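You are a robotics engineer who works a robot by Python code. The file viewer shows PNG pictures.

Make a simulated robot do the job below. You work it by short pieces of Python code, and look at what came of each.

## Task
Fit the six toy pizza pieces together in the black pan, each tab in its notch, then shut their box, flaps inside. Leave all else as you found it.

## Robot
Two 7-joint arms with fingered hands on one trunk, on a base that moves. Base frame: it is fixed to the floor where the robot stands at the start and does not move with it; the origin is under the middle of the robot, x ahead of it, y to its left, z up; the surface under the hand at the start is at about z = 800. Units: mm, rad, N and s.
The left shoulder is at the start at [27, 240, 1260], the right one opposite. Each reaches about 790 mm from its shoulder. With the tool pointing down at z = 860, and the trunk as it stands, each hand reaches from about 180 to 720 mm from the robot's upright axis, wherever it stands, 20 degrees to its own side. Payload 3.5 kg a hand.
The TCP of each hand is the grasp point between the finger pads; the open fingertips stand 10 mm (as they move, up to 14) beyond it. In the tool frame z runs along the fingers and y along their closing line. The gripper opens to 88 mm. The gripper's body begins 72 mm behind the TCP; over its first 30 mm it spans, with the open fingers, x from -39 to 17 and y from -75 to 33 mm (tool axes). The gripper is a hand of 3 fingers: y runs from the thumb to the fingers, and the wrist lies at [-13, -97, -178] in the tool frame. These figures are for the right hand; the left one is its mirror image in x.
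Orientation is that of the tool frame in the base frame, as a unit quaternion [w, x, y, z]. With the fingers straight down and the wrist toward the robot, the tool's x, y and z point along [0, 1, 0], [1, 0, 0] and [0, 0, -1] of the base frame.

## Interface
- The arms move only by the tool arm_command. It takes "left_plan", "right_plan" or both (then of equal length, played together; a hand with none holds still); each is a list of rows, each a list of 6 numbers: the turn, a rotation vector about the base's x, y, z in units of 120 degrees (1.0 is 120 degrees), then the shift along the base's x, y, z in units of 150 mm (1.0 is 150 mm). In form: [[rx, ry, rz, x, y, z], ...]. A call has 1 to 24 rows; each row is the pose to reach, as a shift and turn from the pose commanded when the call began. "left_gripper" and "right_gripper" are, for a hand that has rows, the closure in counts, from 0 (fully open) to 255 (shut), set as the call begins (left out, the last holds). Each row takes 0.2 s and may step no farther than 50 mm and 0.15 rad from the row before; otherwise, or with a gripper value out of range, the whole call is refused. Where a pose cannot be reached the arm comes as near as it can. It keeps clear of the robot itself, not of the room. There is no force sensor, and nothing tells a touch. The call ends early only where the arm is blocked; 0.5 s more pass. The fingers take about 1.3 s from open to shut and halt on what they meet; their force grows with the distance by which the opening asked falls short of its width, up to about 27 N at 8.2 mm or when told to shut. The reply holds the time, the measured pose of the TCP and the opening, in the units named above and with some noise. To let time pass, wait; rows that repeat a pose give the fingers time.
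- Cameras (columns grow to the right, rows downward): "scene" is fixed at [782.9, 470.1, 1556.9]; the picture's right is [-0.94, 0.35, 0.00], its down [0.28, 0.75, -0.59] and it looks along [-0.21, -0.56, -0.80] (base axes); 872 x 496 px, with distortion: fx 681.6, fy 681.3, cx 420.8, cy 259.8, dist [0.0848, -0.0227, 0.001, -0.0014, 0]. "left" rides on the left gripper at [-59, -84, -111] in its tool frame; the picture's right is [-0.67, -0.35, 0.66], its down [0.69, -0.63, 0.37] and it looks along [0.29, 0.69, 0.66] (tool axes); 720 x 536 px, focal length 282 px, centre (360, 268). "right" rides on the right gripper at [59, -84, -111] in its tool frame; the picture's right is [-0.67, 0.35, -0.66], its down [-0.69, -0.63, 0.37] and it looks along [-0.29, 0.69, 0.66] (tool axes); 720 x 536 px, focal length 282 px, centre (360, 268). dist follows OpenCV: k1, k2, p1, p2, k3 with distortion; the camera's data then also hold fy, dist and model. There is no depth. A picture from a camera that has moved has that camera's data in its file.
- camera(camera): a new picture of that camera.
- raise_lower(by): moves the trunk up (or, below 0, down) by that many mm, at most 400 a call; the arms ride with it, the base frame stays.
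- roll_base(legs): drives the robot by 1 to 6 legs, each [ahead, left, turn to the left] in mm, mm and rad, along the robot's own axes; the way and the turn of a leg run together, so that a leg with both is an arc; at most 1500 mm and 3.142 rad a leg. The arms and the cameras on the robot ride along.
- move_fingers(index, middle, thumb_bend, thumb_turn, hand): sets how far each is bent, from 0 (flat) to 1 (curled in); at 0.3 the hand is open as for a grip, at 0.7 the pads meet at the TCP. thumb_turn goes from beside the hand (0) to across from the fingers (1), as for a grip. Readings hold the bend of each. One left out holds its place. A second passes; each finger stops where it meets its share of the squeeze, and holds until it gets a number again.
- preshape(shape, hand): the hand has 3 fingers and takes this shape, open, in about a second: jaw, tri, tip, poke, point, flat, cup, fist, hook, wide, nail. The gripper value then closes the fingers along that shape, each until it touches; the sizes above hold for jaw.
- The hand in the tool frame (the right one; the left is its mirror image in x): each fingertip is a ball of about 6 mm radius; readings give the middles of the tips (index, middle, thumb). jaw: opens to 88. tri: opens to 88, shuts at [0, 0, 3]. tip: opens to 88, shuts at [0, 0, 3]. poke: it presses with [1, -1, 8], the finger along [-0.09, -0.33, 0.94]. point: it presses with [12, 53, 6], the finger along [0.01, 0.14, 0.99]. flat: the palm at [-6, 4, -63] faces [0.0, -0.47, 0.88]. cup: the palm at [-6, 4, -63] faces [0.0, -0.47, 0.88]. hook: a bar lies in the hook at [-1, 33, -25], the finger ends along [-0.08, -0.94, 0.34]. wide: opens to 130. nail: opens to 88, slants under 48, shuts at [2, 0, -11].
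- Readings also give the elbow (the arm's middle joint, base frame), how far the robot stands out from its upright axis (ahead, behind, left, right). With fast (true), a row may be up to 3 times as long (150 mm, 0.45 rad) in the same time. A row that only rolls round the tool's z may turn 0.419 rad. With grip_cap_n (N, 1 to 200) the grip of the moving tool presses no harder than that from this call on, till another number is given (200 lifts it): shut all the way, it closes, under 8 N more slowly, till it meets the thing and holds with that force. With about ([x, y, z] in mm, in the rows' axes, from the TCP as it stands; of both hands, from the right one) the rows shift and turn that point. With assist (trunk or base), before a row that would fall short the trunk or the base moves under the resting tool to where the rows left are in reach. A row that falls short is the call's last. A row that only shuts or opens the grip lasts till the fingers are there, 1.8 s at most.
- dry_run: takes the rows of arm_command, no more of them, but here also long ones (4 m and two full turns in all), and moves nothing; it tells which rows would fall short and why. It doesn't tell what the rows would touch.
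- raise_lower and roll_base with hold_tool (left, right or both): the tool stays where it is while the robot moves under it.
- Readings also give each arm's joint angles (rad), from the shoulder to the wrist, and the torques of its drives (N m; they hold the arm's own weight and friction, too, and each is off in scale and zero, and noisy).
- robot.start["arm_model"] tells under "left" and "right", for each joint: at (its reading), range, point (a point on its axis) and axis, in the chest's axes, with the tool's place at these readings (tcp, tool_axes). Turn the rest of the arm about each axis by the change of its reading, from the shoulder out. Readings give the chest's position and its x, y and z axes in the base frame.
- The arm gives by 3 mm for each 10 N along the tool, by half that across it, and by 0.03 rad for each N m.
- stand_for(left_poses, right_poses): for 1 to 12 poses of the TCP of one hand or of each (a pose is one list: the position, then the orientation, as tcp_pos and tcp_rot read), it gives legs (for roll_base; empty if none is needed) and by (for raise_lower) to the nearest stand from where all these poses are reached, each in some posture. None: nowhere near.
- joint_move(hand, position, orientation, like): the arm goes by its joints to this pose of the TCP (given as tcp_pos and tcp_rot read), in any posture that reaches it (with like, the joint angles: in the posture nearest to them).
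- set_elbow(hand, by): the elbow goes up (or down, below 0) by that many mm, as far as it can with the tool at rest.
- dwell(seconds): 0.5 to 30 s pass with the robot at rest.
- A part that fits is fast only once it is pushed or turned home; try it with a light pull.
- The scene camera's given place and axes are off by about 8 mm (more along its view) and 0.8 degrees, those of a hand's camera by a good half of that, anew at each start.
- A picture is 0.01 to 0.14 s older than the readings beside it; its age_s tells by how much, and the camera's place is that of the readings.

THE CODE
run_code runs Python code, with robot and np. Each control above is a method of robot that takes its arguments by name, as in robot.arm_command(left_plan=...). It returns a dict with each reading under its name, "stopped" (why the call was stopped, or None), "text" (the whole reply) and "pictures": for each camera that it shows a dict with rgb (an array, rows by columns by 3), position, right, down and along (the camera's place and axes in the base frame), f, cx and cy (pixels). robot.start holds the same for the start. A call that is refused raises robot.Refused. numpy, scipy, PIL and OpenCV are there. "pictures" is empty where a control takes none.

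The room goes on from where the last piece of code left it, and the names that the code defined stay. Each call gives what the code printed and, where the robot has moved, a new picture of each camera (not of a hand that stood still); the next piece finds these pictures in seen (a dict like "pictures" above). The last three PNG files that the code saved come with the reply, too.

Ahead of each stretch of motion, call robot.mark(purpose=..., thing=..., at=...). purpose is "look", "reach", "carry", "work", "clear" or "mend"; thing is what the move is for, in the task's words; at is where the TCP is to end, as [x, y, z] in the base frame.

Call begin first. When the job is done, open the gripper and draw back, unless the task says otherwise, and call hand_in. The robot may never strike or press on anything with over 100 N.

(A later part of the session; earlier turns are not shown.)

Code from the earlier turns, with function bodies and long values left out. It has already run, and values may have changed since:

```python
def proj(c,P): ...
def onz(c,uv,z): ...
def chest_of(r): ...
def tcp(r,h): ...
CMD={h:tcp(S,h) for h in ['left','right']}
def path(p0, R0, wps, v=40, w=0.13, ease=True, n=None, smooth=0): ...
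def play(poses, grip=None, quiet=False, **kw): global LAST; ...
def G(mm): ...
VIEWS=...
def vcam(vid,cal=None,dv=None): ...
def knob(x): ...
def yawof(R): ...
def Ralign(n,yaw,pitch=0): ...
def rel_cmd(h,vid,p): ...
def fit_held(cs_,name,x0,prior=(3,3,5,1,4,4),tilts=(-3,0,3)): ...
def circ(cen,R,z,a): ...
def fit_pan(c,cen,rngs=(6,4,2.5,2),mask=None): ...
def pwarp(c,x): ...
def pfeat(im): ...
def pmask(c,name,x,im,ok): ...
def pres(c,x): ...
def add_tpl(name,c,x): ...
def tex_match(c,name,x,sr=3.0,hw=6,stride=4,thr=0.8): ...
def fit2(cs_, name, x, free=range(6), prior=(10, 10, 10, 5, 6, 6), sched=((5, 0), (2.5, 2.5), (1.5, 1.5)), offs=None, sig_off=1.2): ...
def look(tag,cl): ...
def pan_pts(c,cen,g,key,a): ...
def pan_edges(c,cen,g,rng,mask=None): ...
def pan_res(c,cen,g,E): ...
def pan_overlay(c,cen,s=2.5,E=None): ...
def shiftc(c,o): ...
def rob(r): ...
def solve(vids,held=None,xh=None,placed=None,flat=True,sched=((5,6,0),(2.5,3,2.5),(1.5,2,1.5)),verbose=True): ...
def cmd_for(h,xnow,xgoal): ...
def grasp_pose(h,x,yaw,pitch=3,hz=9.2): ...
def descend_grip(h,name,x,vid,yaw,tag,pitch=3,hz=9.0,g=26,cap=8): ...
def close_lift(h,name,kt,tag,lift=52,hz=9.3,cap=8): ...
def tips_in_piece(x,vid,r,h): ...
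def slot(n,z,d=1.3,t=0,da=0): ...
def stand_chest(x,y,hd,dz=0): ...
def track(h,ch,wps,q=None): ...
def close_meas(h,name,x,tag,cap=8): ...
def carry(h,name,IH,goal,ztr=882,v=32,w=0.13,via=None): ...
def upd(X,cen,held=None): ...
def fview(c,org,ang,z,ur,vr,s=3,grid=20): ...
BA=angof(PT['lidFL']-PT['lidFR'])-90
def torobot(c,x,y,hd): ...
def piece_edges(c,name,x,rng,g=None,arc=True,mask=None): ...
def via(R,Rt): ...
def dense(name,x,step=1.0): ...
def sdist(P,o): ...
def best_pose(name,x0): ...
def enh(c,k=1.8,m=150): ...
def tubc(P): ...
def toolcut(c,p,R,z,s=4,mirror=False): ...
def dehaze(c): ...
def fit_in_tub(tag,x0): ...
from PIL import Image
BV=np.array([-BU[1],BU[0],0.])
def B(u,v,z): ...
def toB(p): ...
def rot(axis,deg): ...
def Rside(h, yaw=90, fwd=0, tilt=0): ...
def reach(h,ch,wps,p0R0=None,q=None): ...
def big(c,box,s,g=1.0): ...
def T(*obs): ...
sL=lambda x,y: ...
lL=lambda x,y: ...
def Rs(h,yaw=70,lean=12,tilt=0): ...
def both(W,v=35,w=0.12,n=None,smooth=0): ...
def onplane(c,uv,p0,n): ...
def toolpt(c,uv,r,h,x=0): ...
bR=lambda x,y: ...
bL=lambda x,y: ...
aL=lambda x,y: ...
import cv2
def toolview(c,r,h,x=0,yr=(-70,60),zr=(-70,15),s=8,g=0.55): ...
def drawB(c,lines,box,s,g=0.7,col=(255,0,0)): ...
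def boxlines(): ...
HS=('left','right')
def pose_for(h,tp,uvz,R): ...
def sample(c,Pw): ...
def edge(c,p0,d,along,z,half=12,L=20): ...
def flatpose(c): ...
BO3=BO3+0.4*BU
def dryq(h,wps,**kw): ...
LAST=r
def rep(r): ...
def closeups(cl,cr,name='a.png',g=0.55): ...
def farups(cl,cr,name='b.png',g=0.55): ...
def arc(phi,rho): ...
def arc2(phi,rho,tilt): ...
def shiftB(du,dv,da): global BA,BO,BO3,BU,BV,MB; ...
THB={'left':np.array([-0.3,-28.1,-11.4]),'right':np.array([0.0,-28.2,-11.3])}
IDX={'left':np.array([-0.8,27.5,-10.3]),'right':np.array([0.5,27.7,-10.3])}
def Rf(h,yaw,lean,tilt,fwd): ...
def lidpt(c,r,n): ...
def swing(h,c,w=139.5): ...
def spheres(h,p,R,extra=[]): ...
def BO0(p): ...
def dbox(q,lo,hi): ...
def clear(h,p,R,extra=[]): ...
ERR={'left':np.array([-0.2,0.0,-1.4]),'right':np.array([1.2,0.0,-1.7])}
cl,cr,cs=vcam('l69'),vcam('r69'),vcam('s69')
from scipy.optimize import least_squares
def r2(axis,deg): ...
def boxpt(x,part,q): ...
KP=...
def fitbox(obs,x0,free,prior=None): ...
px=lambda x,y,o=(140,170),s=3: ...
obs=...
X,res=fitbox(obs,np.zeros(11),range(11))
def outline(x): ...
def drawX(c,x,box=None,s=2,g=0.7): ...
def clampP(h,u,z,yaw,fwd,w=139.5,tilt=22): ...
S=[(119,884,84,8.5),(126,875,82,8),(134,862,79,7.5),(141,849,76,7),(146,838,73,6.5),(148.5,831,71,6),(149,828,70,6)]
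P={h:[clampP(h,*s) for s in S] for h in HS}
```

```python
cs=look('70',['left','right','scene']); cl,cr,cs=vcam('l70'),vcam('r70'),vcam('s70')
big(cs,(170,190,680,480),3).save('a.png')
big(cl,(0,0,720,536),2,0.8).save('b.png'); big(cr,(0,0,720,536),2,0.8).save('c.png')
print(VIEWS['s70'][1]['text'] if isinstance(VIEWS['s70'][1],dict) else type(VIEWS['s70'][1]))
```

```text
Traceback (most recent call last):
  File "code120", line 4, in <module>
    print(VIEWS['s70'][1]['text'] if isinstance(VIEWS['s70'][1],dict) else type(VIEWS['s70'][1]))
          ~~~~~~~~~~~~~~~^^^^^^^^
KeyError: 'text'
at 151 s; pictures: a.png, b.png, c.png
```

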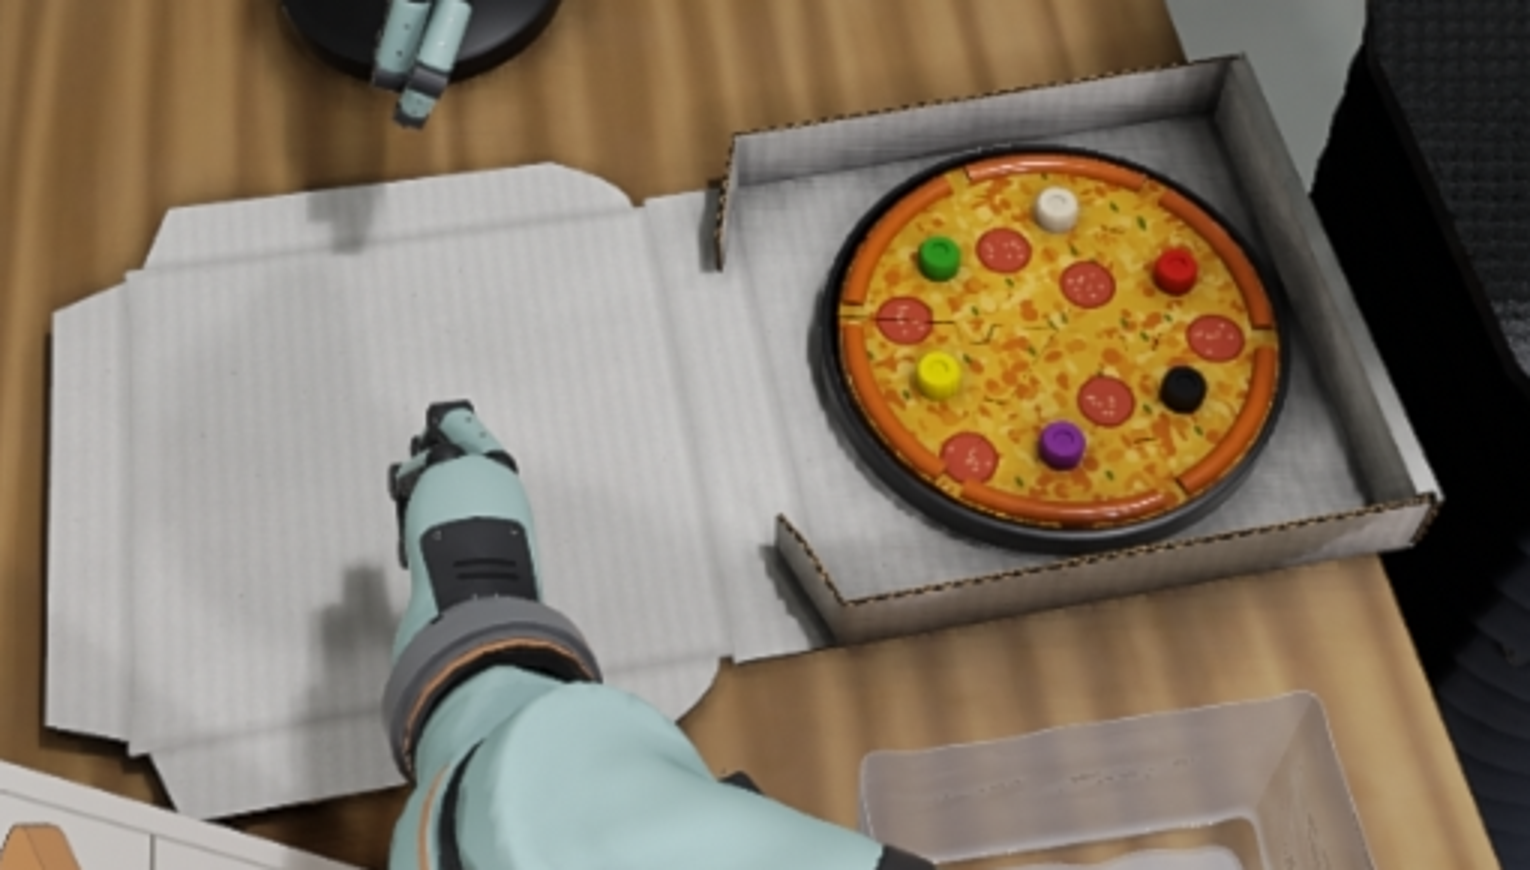

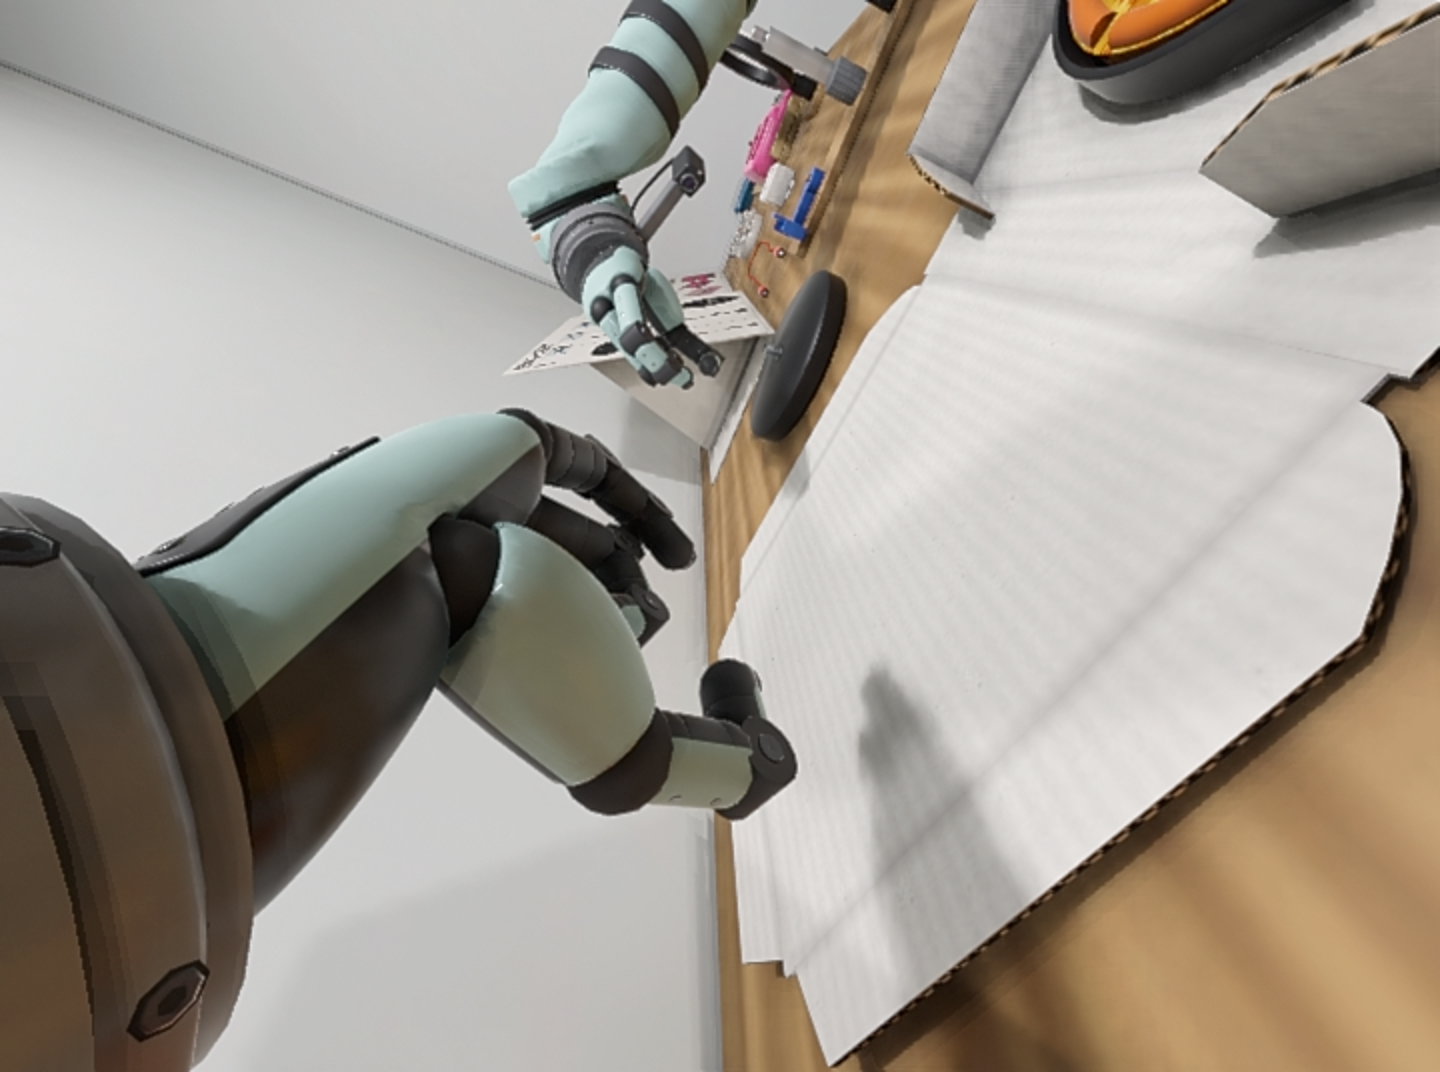

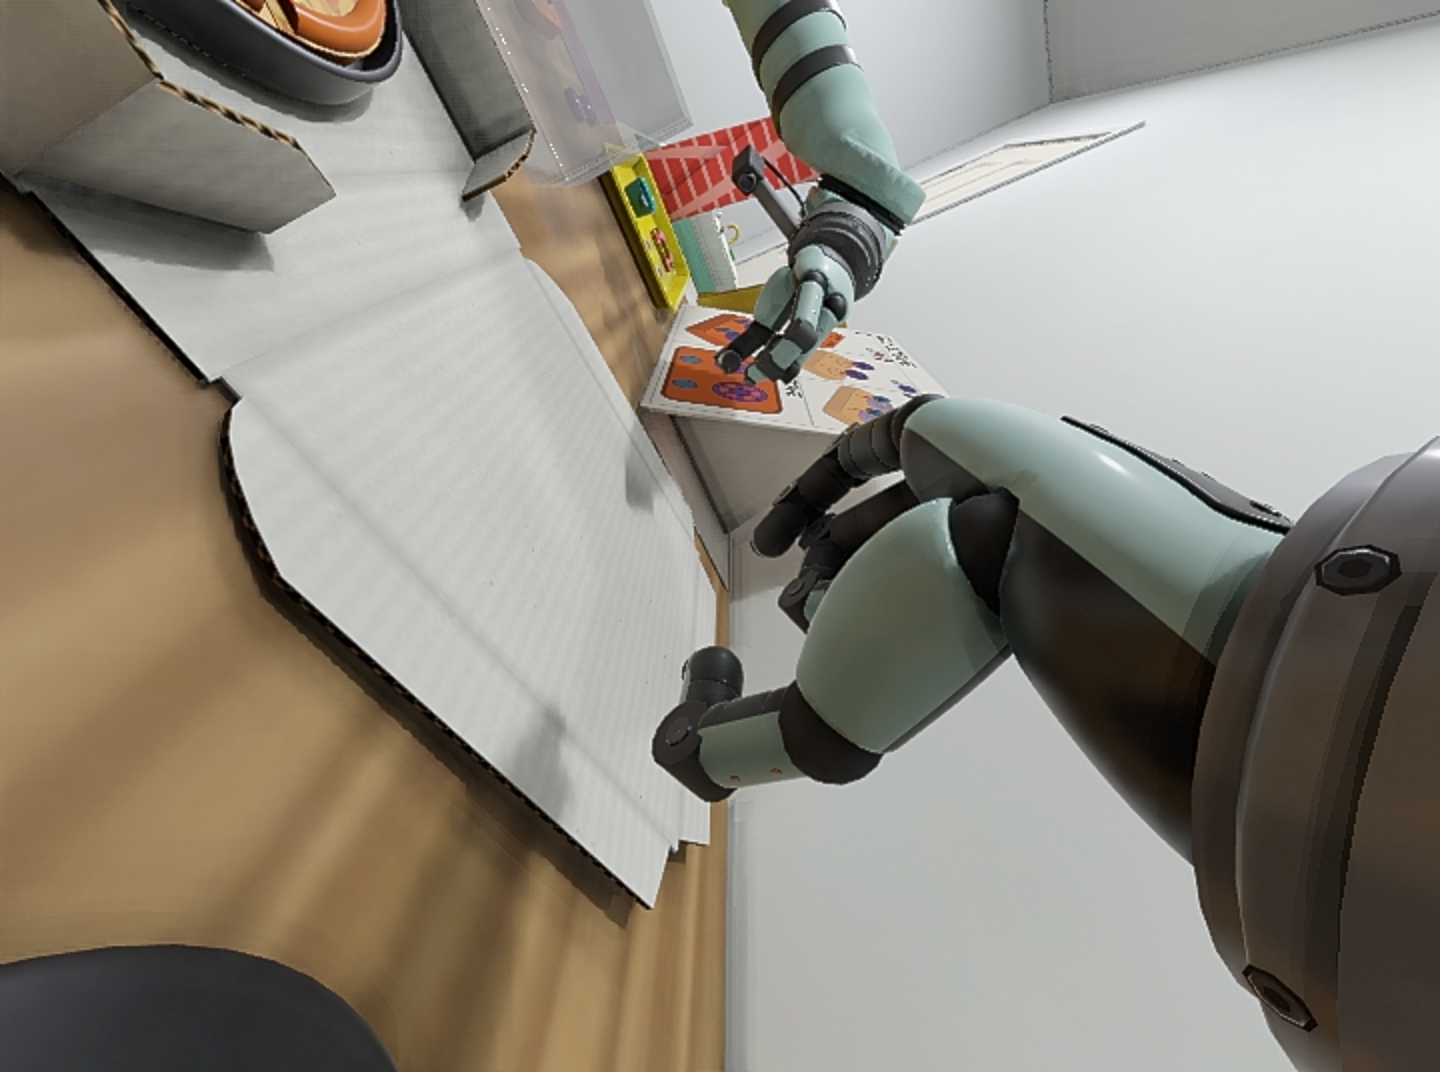

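```python
p3=lambda x,y:px(x,y,(170,190),3); p2=lambda x,y:px(x,y,(0,0),2)
obs=[(cs,k,p3(*xy)) for k,xy in dict(fR=(52,312),fL=(45,725),dR=(126,272),dL=(128,754),sfR=(168,209),snR=(552,163),wR=(647,200),wL=(735,661),trR=(735,135),trL=(846,603),tfR=(1242,56),tfL=(1433,496)).items()]
obs+=[(cl,'wL',p2(1410,376)),(cl,'sfL',p2(834,1062)),(cl,'snL',p2(1363,638)),(cl,'fL',p2(743,961)),(cl,'dL',p2(785,975)),(cl,'trR',p2(911,155)),
      (cr,'wR',p2(208,379)),(cr,'sfR',p2(653,906)),(cr,'snR',p2(279,577)),(cr,'fR',p2(710,843)),(cr,'dR',p2(675,851)),(cr,'trL',p2(532,131))]
x0=np.zeros(11); x0[0]=-30
X,res=fitbox(obs,x0,[0,1,3,6,7,8,9,10]); print(res.round(1))
X2,res=fitbox(obs,x0,[0,1,2,3,4,5,6,7,8,9,10])
for x in (X,X2):
  for pt,s in (('L',1),('R',-1)):
    print(pt,[toB(boxpt(x,pt,(u,s*141.5,-1.5))).round(1).tolist() for u in (100,150,200,250)])
```

```text
{'du': -29.8, 'dv': 10.3, 'dz': 0.0, 'yaw': 2.4, 'tilt': 0.0, 'roll': 0.0, 'alpha': -0.6, 'gamma': 3.9, 'phiL': -0.5, 'phiR': 2.5, 'phiF': 1.1} rms 1.01
[ 0.6 -0.6  0.2 -0.4  0.2 -0.7  0.4 -0.2 -0.3  0.  -0.5  0.2 -1.2 -0.3 -0.3  0.8 -0.7  0.  -1.3 -0.6 -0.5 -0.   0.3  0.4 -0.7  0.8  0.2  1.2  0.1 -1.   0.8
 -0.1  1.6 -0.2 -3.6 -1.2  0.1  0.1  0.1 -0.2 -0.6 -2.2  0.4 -0.3  1.7 -1.3  3.1  0.1]
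{'du': -29.8, 'dv': 10.4, 'dz': -2.1, 'yaw': 2.4, 'tilt': -0.2, 'roll': 0.2, 'alpha': 2.7, 'gamma': 0.8, 'phiL': -1.4, 'phiR': 3.4, 'phiF': 1.2} rms 0.81
L [[64.1, 155.8, 803.6], [114.0, 157.9, 806.5], [163.8, 160.0, 809.4], [213.7, 162.1, 812.3]]
R [[75.9, -126.9, 805.2], [125.8, -124.8, 808.1], [175.7, -122.7, 811.0], [225.6, -120.6, 813.9]]
L [[64.1, 155.9, 803.7], [114.0, 158.0, 806.6], [163.8, 160.1, 809.5], [213.7, 162.2, 812.4]]
R [[75.9, -126.8, 805.2], [125.8, -124.7, 808.0], [175.7, -122.6, 810.9], [225.5, -120.5, 813.8]]
at 151 s; pictures: none, as the robot has not moved
```

```python
shiftB(-29.8,10.3,2.4)
print(BA,'from start',BO0(BO3).round(1))
X=np.array([0,0,0,0,0,0,0.5,2.9,-0.5,2.5,1.1])
# check the gap from the shadow-free edge seen by both the scene camera and the right camera
for nm,o in (('sfR',[(cs,p3(168,209)),(cr,p2(653,906))]),('snR',[(cs,p3(552,163)),(cr,p2(279,577))])): print(nm,T(*o))
for h in HS: print(h,toB(CMD[h][0]+ERR[h]+CMD[h][1]@THB[h]).round(1))
for yaw,lean in ((70,20),(65,20),(60,20),(70,25)):
    h='right'; R=Rs(h,yaw,lean,14)
    W_=[pose_for(h,THB[h],(215,155,835),R),pose_for(h,THB[h],(240,153,806),R),pose_for(h,THB[h],(240,134,807),R),pose_for(h,THB[h],(240,134,822),R)]
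    print(yaw,lean,dryq(h,W_)[:110],clear(h,*W_[1]))
for u in (165,175,185):
    h='left'; R=Rs(h,70,12,22)
    W_=[pose_for(h,THB[h],(u,155,811),R),pose_for(h,THB[h],(u,134,811),R)]
    print(u,dryq(h,W_)[:100],clear(h,*W_[0]),clear('right',*pose_for('right',THB['right'],(u,153,811),Rs('right',70,12,22))),dryq('right',[pose_for('right',THB['right'],(u,153,811),Rs('right',70,12,22))])[:100])
```

```text
-9.676451011946378 from start [-39.    5.7   0. ]
sfR (array([ 253.2, -141.5,  817.1]), [[-0.1, -0.1], [-0.1, -0.2]])
snR (array([  81.8, -141.9,  807.1]), [[-0.6, -0.0], [-1.3, -1.4]])
left [151.5 123.  885.5]
right [ 139.8 -155.8  885.5]
70 20 every row is in reach {'tub': 356, 'table': 2, 'card': 257, 'lamp': 17}
65 20 every row is in reach {'tub': 361, 'table': 2, 'card': 259, 'lamp': 17}
60 20 every row is in reach {'tub': 366, 'table': 2, 'card': 262, 'lamp': 18}
70 25 every row is in reach {'tub': 353, 'table': 2, 'card': 256, 'lamp': 9}
165 every row is in reach {'tub': 22, 'table': 4, 'card': 8, 'lamp': 280} {'tub': 321, 'table': 4, 'card': 261, 'lamp': 14} every row is in reach
175 every row is in reach {'tub': 32, 'table': 4, 'card': 1, 'lamp': 281} {'tub': 326, 'table': 4, 'card': 261, 'lamp': 17} every row is in reach
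185 every row is in reach {'tub': 42, 'table': 4, 'card': -1, 'lamp': 283} {'tub': 331, 'table': 4, 'card': 260, 'lamp': 21} every row is in reach
at 151 s; pictures: scene
```

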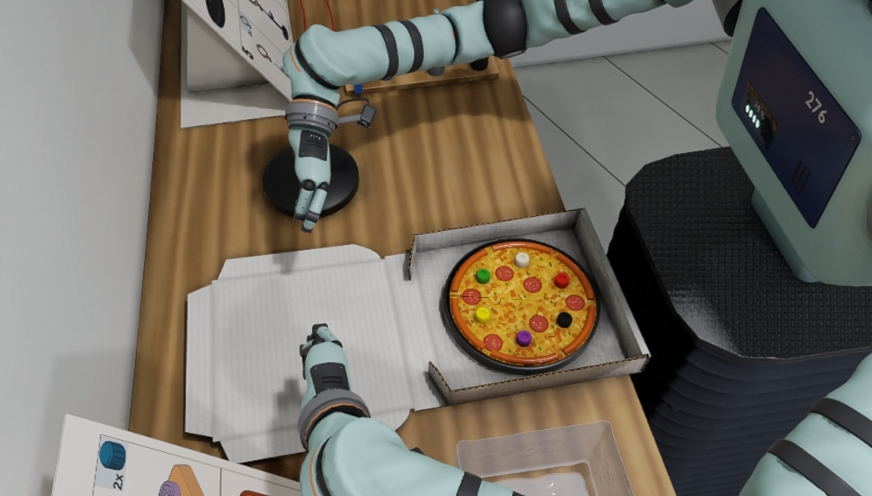

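```python
for yaw,lean,tilt in ((70,12,22),(62,12,22),(62,15,22),(55,12,22)):
    h='right'; R=Rs(h,yaw,lean,tilt)
    W_=[pose_for(h,THB[h],(215,155,835),R),pose_for(h,THB[h],(238,153,807),R),pose_for(h,THB[h],(238,134,807.5),R),pose_for(h,THB[h],(238,134,823),R)]
    p,R=W_[2]; p=p+ERR[h]
    kn=min(toB(p+R@(np.array([sx*7.5,-45+7*np.sin(a),-20+7*np.cos(a)])))[2] for sx in (1,-1) for a in np.linspace(-1.5,1.5,13))
    print(yaw,lean,tilt,dryq(h,W_)[:100],clear(h,*W_[1]),'index',toB(p+R@IDX[h]).round(1),'knuckle bottom',round(kn,1))
for u,lean,tilt in ((158,12,22),(158,16,22),(152,14,22),(158,14,20)):
    h='left'; R=Rs(h,70,lean,tilt); print(u,lean,tilt,clear(h,*pose_for(h,THB[h],(u,152,811),R)))
```

```text
70 12 22 right hand would fall short: row 2, 3, 4 (row 2: the arm is stretched; short by 21.0 mm and 0.0 rad; {'tub': 361, 'table': 0, 'card': 263, 'lamp': 17} index [251.5 -83.4 827. ] knuckle bottom 800.9
62 12 22 right hand would fall short: row 2, 3 (row 2: the arm is stretched; short by 4.0 mm and 0.0 rad; ano {'tub': 368, 'table': 0, 'card': 266, 'lamp': 17} index [258.4 -85.7 827. ] knuckle bottom 800.9
62 15 22 every row is in reach {'tub': 366, 'table': 0, 'card': 265, 'lamp': 14} index [257.5 -85.2 826.7] knuckle bottom 800.6
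55 12 22 every row is in reach {'tub': 375, 'table': 0, 'card': 270, 'lamp': 18} index [264.1 -88.6 827. ] knuckle bottom 800.9
158 12 22 {'tub': 15, 'table': 4, 'card': 15, 'lamp': 276}
158 16 22 {'tub': 11, 'table': 4, 'card': 15, 'lamp': 274}
152 14 22 {'tub': 7, 'table': 4, 'card': 20, 'lamp': 274}
158 14 20 {'tub': 13, 'table': 5, 'card': 16, 'lamp': 273}
at 151 s; pictures: scene
```

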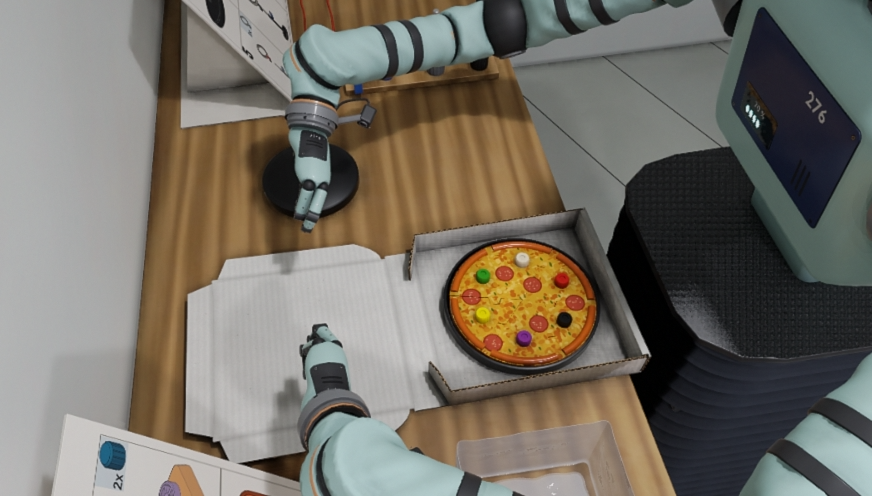

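```python
for u,yaw,lean in ((160,80,12),(160,85,12),(160,85,16),(155,85,12)):
    R=Rs('left',yaw,lean,22); print(u,yaw,lean,clear('left',*pose_for('left',THB['left'],(u,153,811),R)),dryq('left',[pose_for('left',THB['left'],(u,153,811),R)])[:60])
```

```text
160 80 12 {'tub': 28, 'table': 4, 'card': 10, 'lamp': 274} every row is in reach
160 85 12 {'tub': 35, 'table': 4, 'card': 9, 'lamp': 274} every row is in reach
160 85 16 {'tub': 31, 'table': 4, 'card': 9, 'lamp': 273} every row is in reach
155 85 12 {'tub': 30, 'table': 4, 'card': 13, 'lamp': 274} every row is in reach
at 151 s; pictures: scene
```

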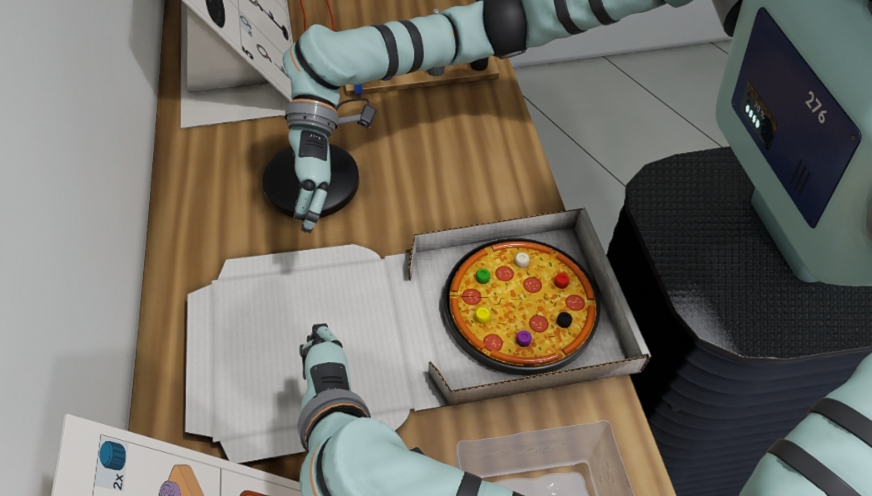

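```python
UG=155
RL=Rs('left',85,12,22); RR=Rs('right',60,13,22)
W={'left':[pose_for('left',THB['left'],(UG,153,835),RL),pose_for('left',THB['left'],(UG,154,815),RL)],
   'right':[pose_for('right',THB['right'],(232,154,830),RR),pose_for('right',THB['right'],(238,153,811),RR)]}
P=both(W,n=7)
print([clear('left',*p) for p in P['left']][-3:], min(clear('right',*p)['lamp'] for p in P['right']))
robot.mark(purpose='mend',thing='box: get the thumbs under the side flaps',at=P['right'][-1][0].round().tolist())
r=play(P,grip={'left':G(47),'right':G(47)}); rep(r)
```

```text
[{'tub': 30, 'table': 27, 'card': 24, 'lamp': 278}, {'tub': 30, 'table': 14, 'card': 17, 'lamp': 276}, {'tub': 30, 'table': 8, 'card': 14, 'lamp': 275}] 20
t 153.0 stopped None
left [790.  138.4 814.5] err [-0.4   0.2  -1.92] [ 0.12  0.06 -0.14] open 46.8 tips [[-0.4, 28.9, -11.1], [7.4, -3.0, -38.6], [0.6, -29.6, -10.5]] q [0.993, 0.635, -0.684, 0.969, 2.313, -1.208, -1.253] tq [9.54, 9.64, 5.53, 2.54, 0.41, 0.16, 0.06] elbow [528.6, 417.5, 990.4]
right [ 843.6 -125.4  809.8] err [ 2.83 -0.66 -2.98] [-0.22  0.21 -0.17] open 46.9 tips [[1.0, 28.5, -10.8], [-8.6, -3.7, -40.0], [0.2, -29.8, -10.9]] q [1.183, 0.326, -0.321, 0.431, 1.857, -0.986, -1.307] tq [15.18, 7.36, 0.6, 3.74, 0.27, 0.25, 0.18] elbow [452.9, -194.7, 1013.3]
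left thumb [154.8 154.2 814.5] index [154.7 102.  833.7] err [-0.4  0.1 -1.9] elbow [-147.  355.  990.]
right thumb [ 239.6 -153.3  809.9] index [ 261.6 -105.6  829. ] err [ 2.9 -0.2 -3. ] elbow [-119. -261. 1013.]
at 153 s; pictures: scene, right, left
```

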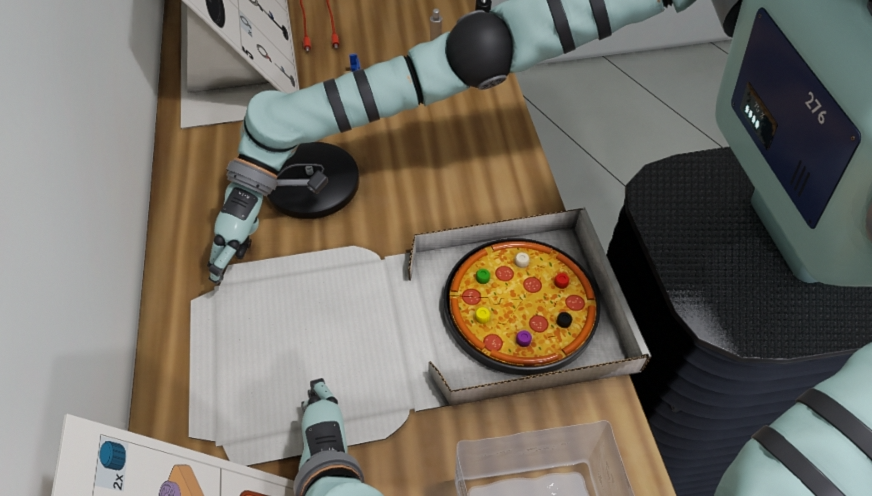

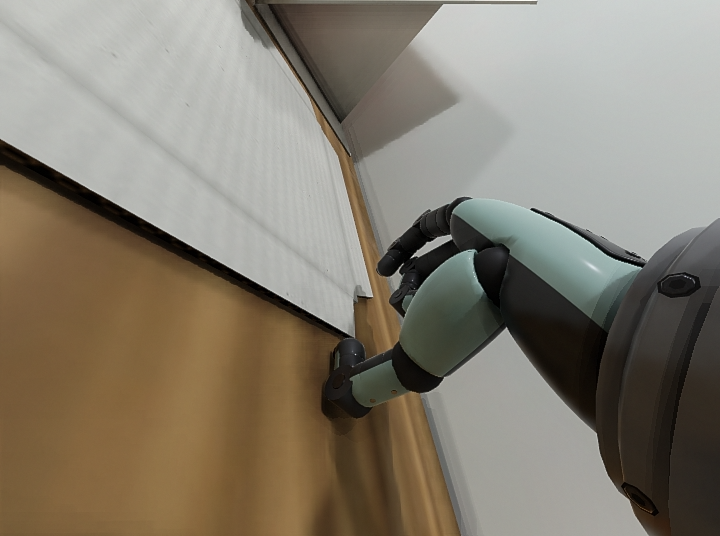

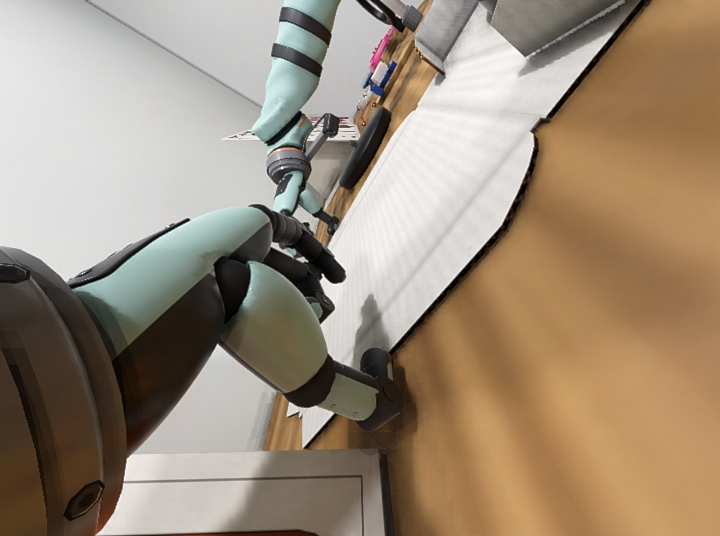

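```python
cs=look('71',['left','right','scene']); cl,cr,cs=vcam('l71'),vcam('r71'),vcam('s71')
big(cr,(240,240,440,440),5,0.6).save('a.png')
big(cl,(270,170,390,290),8,0.6).save('b.png')
W_=Image.new('RGB',(1500,900)); W_.paste(big(vcam('s70'),(170,230,295,380),6),(0,0)); W_.paste(big(cs,(170,230,295,380),6),(750,0)); W_.save('c.png')
```

```text
at 153 s; pictures: a.png, b.png, c.png
```

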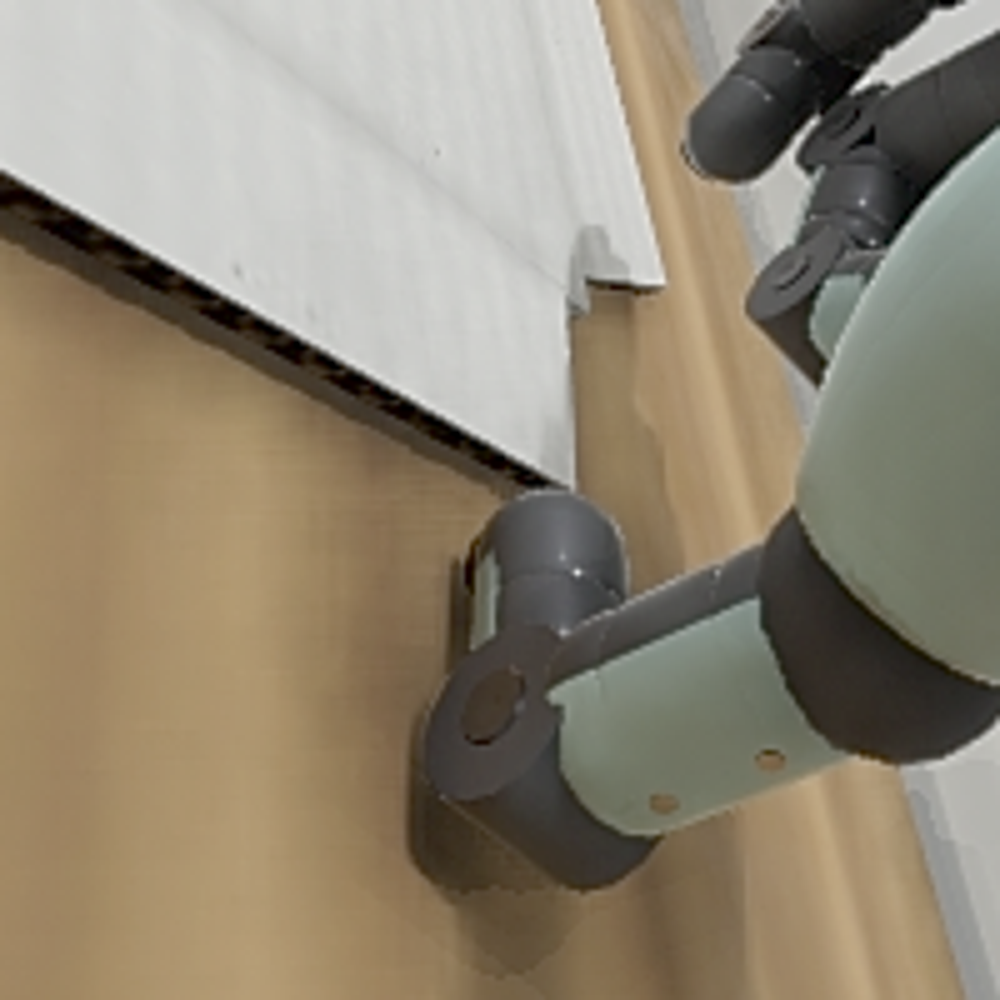

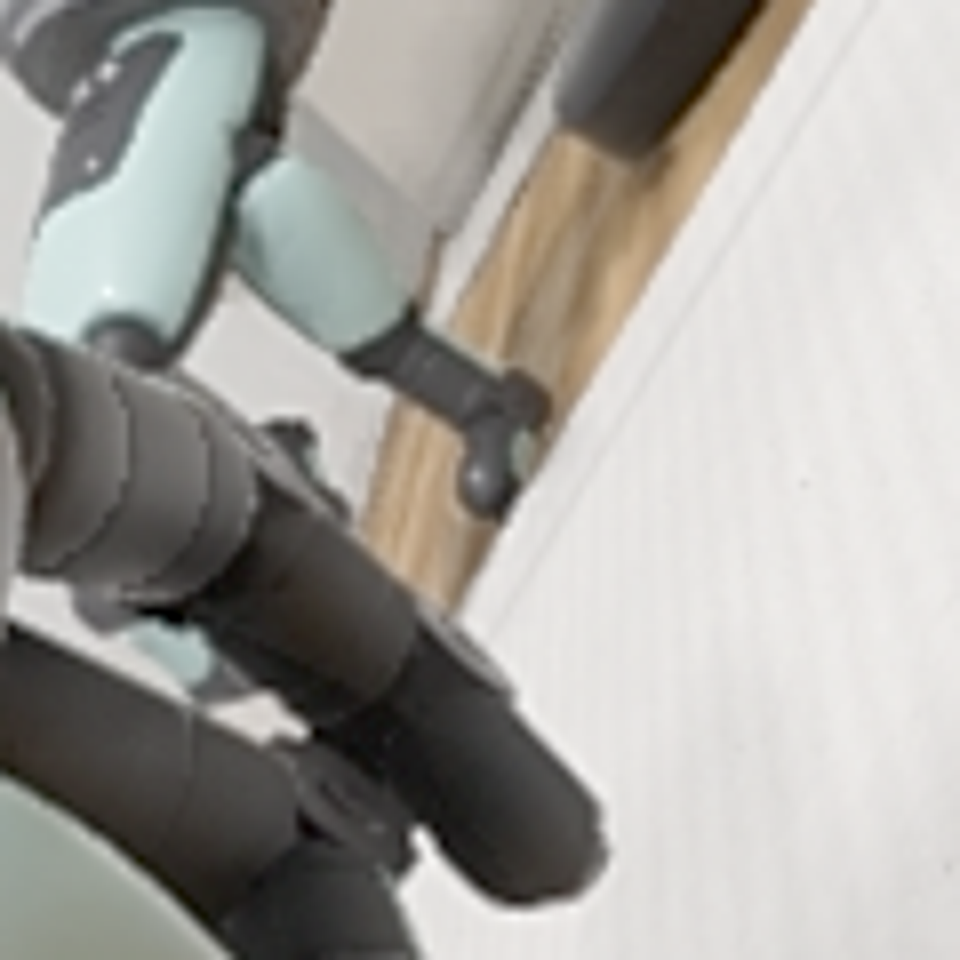

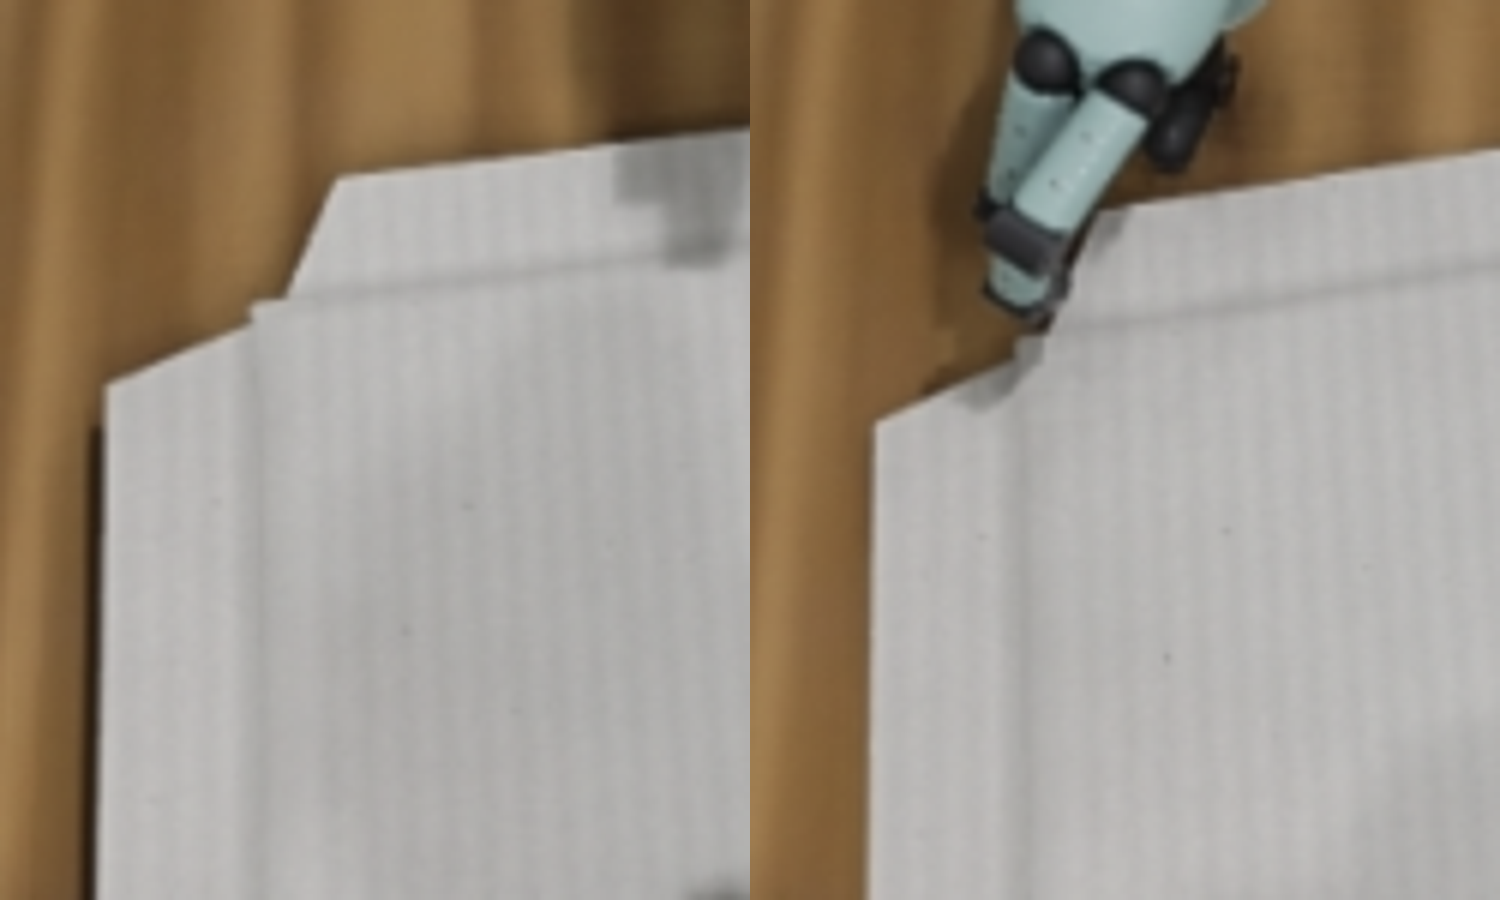

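```python
THB={'left':np.array([0.0,-29.7,-10.8]),'right':np.array([0.0,-29.8,-10.9])}
IDX={'left':np.array([-0.6,28.8,-10.9]),'right':np.array([0.8,28.6,-10.8])}
JAW=np.array([0,0,3.0])
RW=Rs('right',88,10,25)
W_=[pose_for('right',THB['right'],(190,150,850),Rs('right',70,12,22)),pose_for('right',JAW,(60,120,885),RW),pose_for('right',JAW,(-22,115,862),RW),pose_for('right',JAW,(-22,115,824),RW)]
print(dryq('right',W_),clear('right',*W_[-1]))
w=path(*CMD['right'],W_)
rr=track('right',chest_of(LAST),w,np.array(LAST['right_joint angles']))
for x,ww in zip(rr[::3],w[::3]): print(toB(ww[0]).round(),np.round(x[1],2),BO0(x[2]).round())
print(np.round(rr[-1][1],2),BO0(rr[-1][2]).round())
print('posts',BO0(np.array([352,-416,925.])).round(),BO0(np.array([432,-412,925.])).round())
```

```text
every row is in reach {'tub': 279, 'table': 17, 'card': 330, 'lamp': 76}
[ 236. -125.  825.] [ 1.09  0.39 -0.36  0.68  1.84 -1.04 -1.15] [-164. -285.  992.]
[ 136. -121.  869.] [ 0.87  0.59 -0.39  1.27  2.   -1.3  -0.88] [-211. -358.  962.]
[  28. -120.  881.] [ 0.65  0.73 -0.37  1.68  2.12 -1.36 -0.79] [-268. -407.  944.]
[ -24. -116.  828.] [ 0.45  0.7  -0.37  1.81  2.02 -1.29 -0.87] [-319. -413.  914.]
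[ 0.45  0.7  -0.37  1.81  2.02 -1.29 -0.87] [-319. -413.  914.]
posts [-208. -495.  925.] [-130. -475.  925.]
at 153 s; pictures: scene
```

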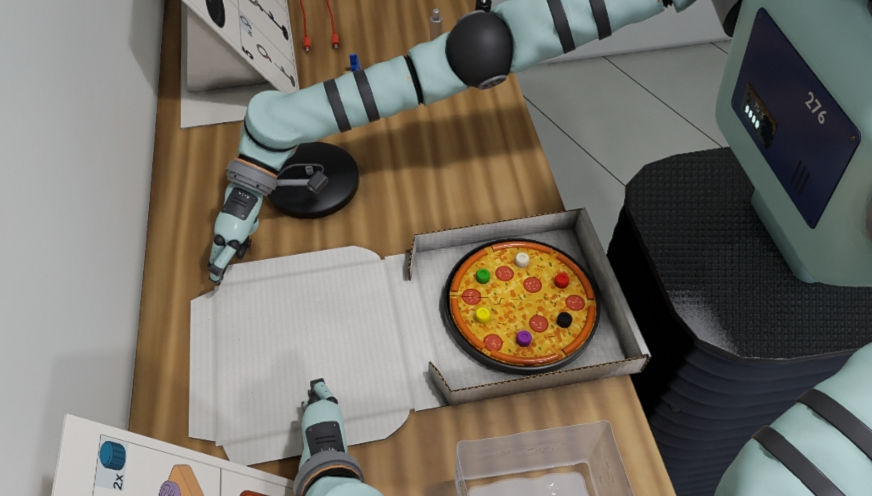

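```python
robot.mark(purpose='mend',thing='box: tip the tray by its side wall to raise the lid',at=W_[-1][0].round().tolist())
r=play({'right':path(*CMD['right'],[pose_for('right',THB['right'],(205,152,838),Rs('right',66,12,22)),pose_for('right',JAW,(10,117,893),RW)],v=45)})
r=robot.preshape(shape='jaw',hand='right'); LAST=r
r=play({'right':path(*CMD['right'],[pose_for('right',JAW,(-20,115,872),RW),pose_for('right',JAW,(-22,115,858),RW)],n=5)},grip={'right':G(30)}); rep(r)
cs=look('72',['left','right','scene']); cl,cr,cs=vcam('l72'),vcam('r72'),vcam('s72')
X=np.array([0,0,0,0,0,0,0,0.3,0,2,0.])
drawX(cr,X,(0,0,720,536),2).save('a.png')
```

```text
t 154.9 stopped None
right [603.5 -75.4 893.7] err [ 1.53  0.07 -3.68] [0.13 0.02 0.15] open 46.9 tips [[1.0, 28.5, -10.8], [-8.6, -3.7, -40.0], [0.2, -29.8, -10.9]] q [0.637, 0.799, -0.396, 1.796, 2.124, -1.297, -0.744] tq [10.14, 9.35, 3.19, 2.79, 0.32, 0.29, 0.18] elbow [295.9, -333.8, 953.6]
t 157.3 stopped None
right [570.3 -68.8 862.5] err [-0.46 -0.68  0.12] [0.09 0.01 0.27] open 30.8 tips [[4.5, 20.0, 3.3], [-9.3, 19.5, 3.5], [0.3, -22.7, 1.0]] q [0.508, 0.791, -0.396, 1.874, 2.059, -1.246, -0.794] tq [8.87, 7.82, 3.14, 2.78, 0.29, 0.34, 0.16] elbow [264.2, -331.4, 937.2]
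left thumb [155.7 155.3 814.1] index [155.2 100.8 835.3] err [-0.  -0.  -1.3] elbow [-146.  357.  988.]
right thumb [ -24.5 -148.8  859.8] index [-28.  -95.8 883.9] err [-0.3 -0.8  0.1] elbow [-282. -428.  937.]
at 157 s; pictures: scene, right, a.png
```

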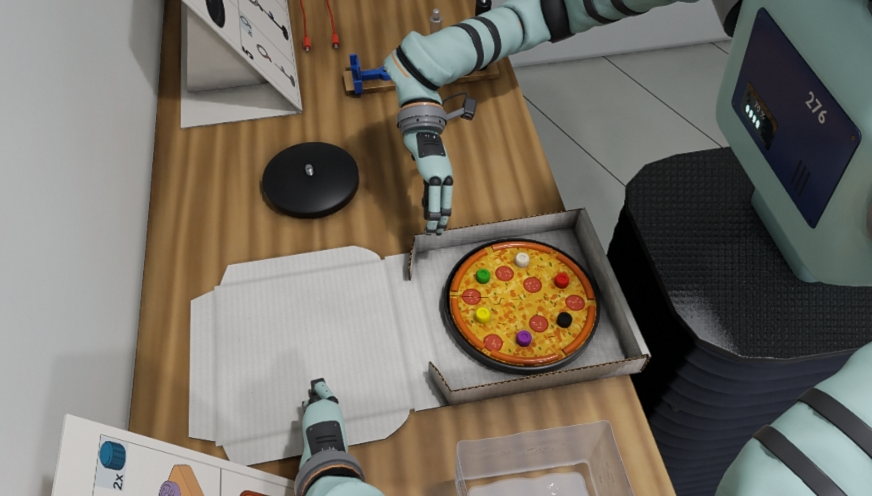

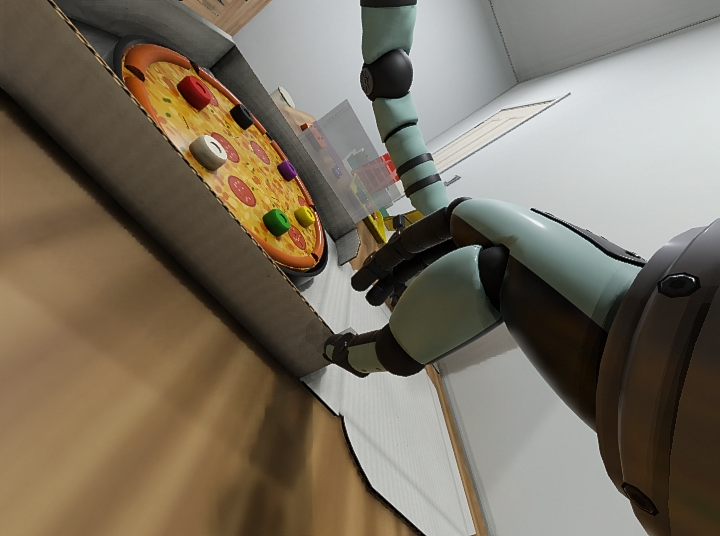

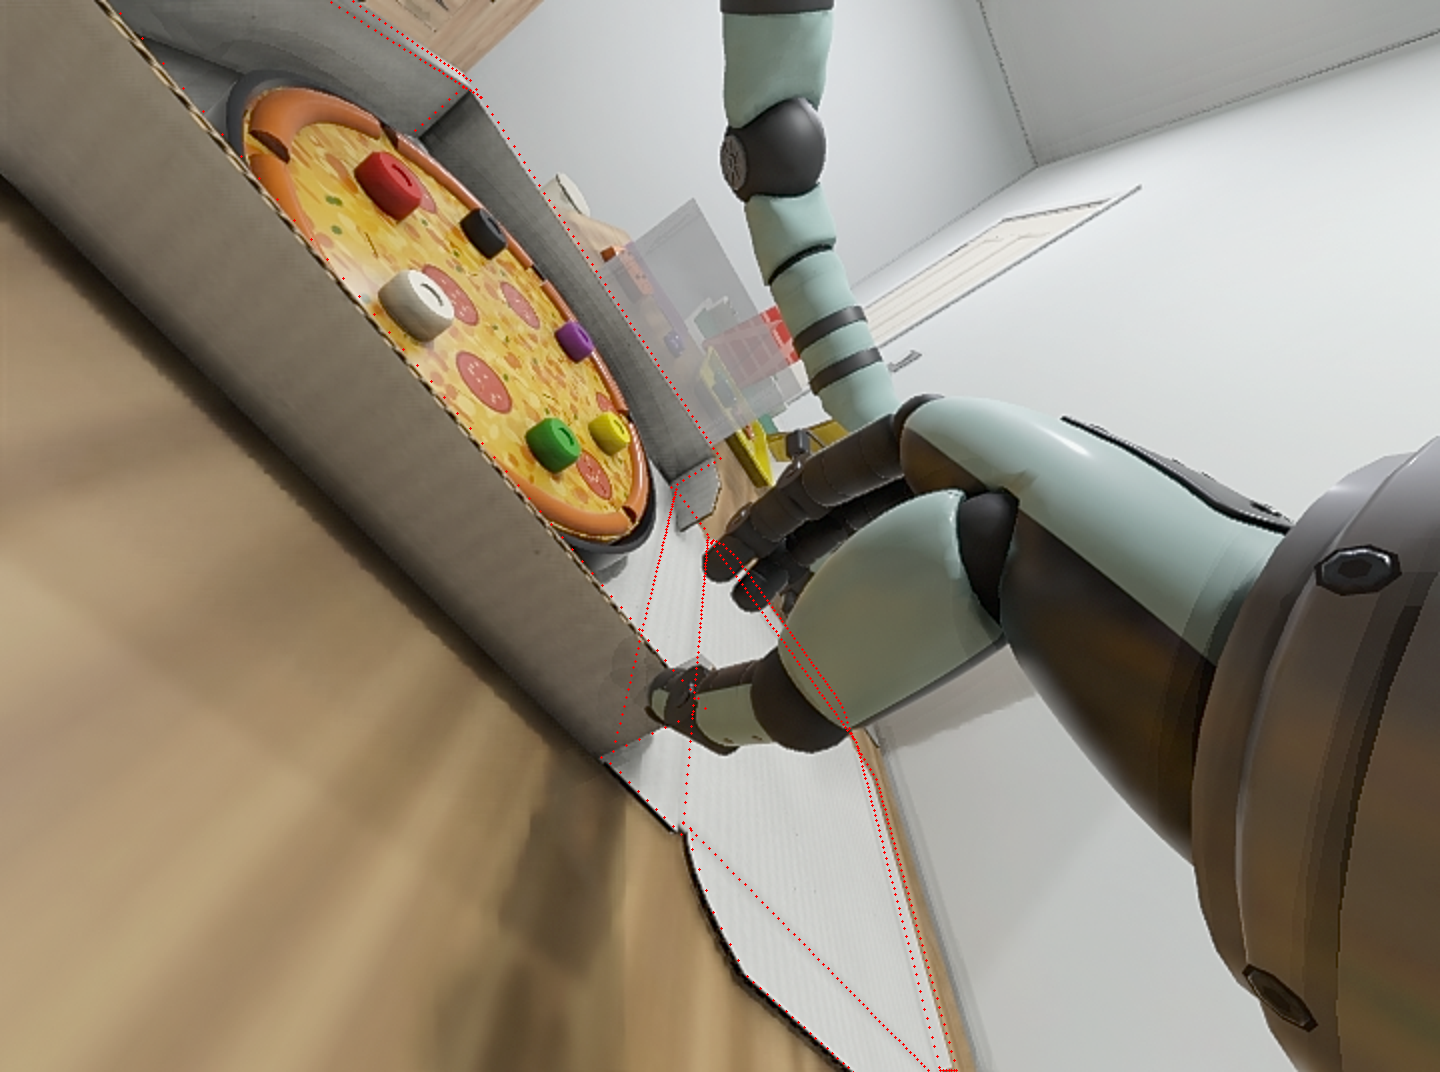

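```python
ERR={h:tcp(LAST,h)[0]-CMD[h][0] for h in HS}; print(ERR)
ERR['right']=np.array([0.3,-0.4,-0.8])
g0=pose_for('right',JAW,(-22,115,824),RW)
r=play({'right':path(*CMD['right'],[g0],n=3)},grip={'right':G(24)})
r=play({'right':[g0]},grip={'right':255})
piv=B(-222,0,801)
def tipped(a):
    Q=rot(BV,-a); return (piv+Q@(g0[0]+ERR['right']-piv)-ERR['right'],Q@g0[1])
Lp=lambda w,z: pose_for('left',THB['left'],(UG,w,z),RL)
print(r['right_opening'])
if r['right_opening']<8:
    P={'right':[tipped(a) for a in (1.2,3.0,4.3,4.5,4.5,4.5)],
       'left':[Lp(155,814),Lp(154,813),Lp(153,812),Lp(147,811.5),Lp(139,811.5),Lp(135,812)]}
    r=play(P); rep(r)
    cs=look('73',['left','right','scene']); cl,cr,cs=vcam('l73'),vcam('r73'),vcam('s73')
    closeups(cl,cr)
```

```text
{'left': array([-0.  , -0.  , -1.32]), 'right': array([-0.46, -0.68,  0.12])}
t 158.3 stopped None
right [571.5 -68.3 825. ] err [-0.16 -0.58 -2.48] [0.24 0.1  0.3 ] open 21.4 tips [[4.5, 17.4, 4.2], [-9.2, 18.0, 3.7], [-0.3, -18.4, 2.6]] q [0.469, 0.74, -0.412, 1.801, 2.039, -1.241, -0.894] tq [8.39, 8.52, 2.82, 3.37, 0.29, 0.35, 0.15] elbow [255.9, -322.8, 919.5]
t 159.6 stopped None
right [571.5 -68.3 825. ] err [-0.16 -0.58 -2.48] [-0.11  0.16  0.16] open 0.0 tips [[4.4, 3.9, 4.1], [-8.5, 5.0, 3.3], [0.3, -6.9, 3.4]] q [0.471, 0.742, -0.414, 1.803, 2.035, -1.241, -0.89] tq [8.62, 7.59, 3.01, 2.97, 0.41, 0.51, 0.14] elbow [256.9, -320.6, 918.8]
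0.0
t 161.3 stopped None
right [569.2 -68.3 842.4] err [ 0.14 -1.03 -0.65] [-0.27  0.22 -0.06] open 0.0 tips [[4.9, 2.5, 3.0], [-11.2, 5.3, 3.4], [0.9, -5.9, 1.5]] q [0.449, 0.756, -0.386, 1.881, 1.99, -1.21, -0.899] tq [8.61, 7.62, 3.4, 3.45, 0.58, 0.65, 0.09] elbow [249.5, -327.0, 923.1]
left [787.1 117.1 812.7] err [ 0.72 -1.17 -1.71] [ 0.23  0.05 -0.13] open 46.8 tips [[-0.4, 28.9, -11.1], [7.4, -3.0, -38.6], [0.6, -29.6, -10.5]] q [1.002, 0.602, -0.696, 0.972, 2.274, -1.171, -1.239] tq [9.25, 9.02, 5.97, 3.04, 0.42, 0.2, 0.06] elbow [532.1, 408.1, 987.6]
left thumb [156.  134.  811.7] index [155.5  79.5 832.9] err [ 0.9 -1.  -1.7] elbow [-142.  346.  988.]
right thumb [ -25.7 -148.5  839.9] index [-30.6 -95.3 863.3] err [ 0.3 -1.  -0.6] elbow [-297. -426.  923.]
at 161 s; pictures: scene, right, left, a.png
```

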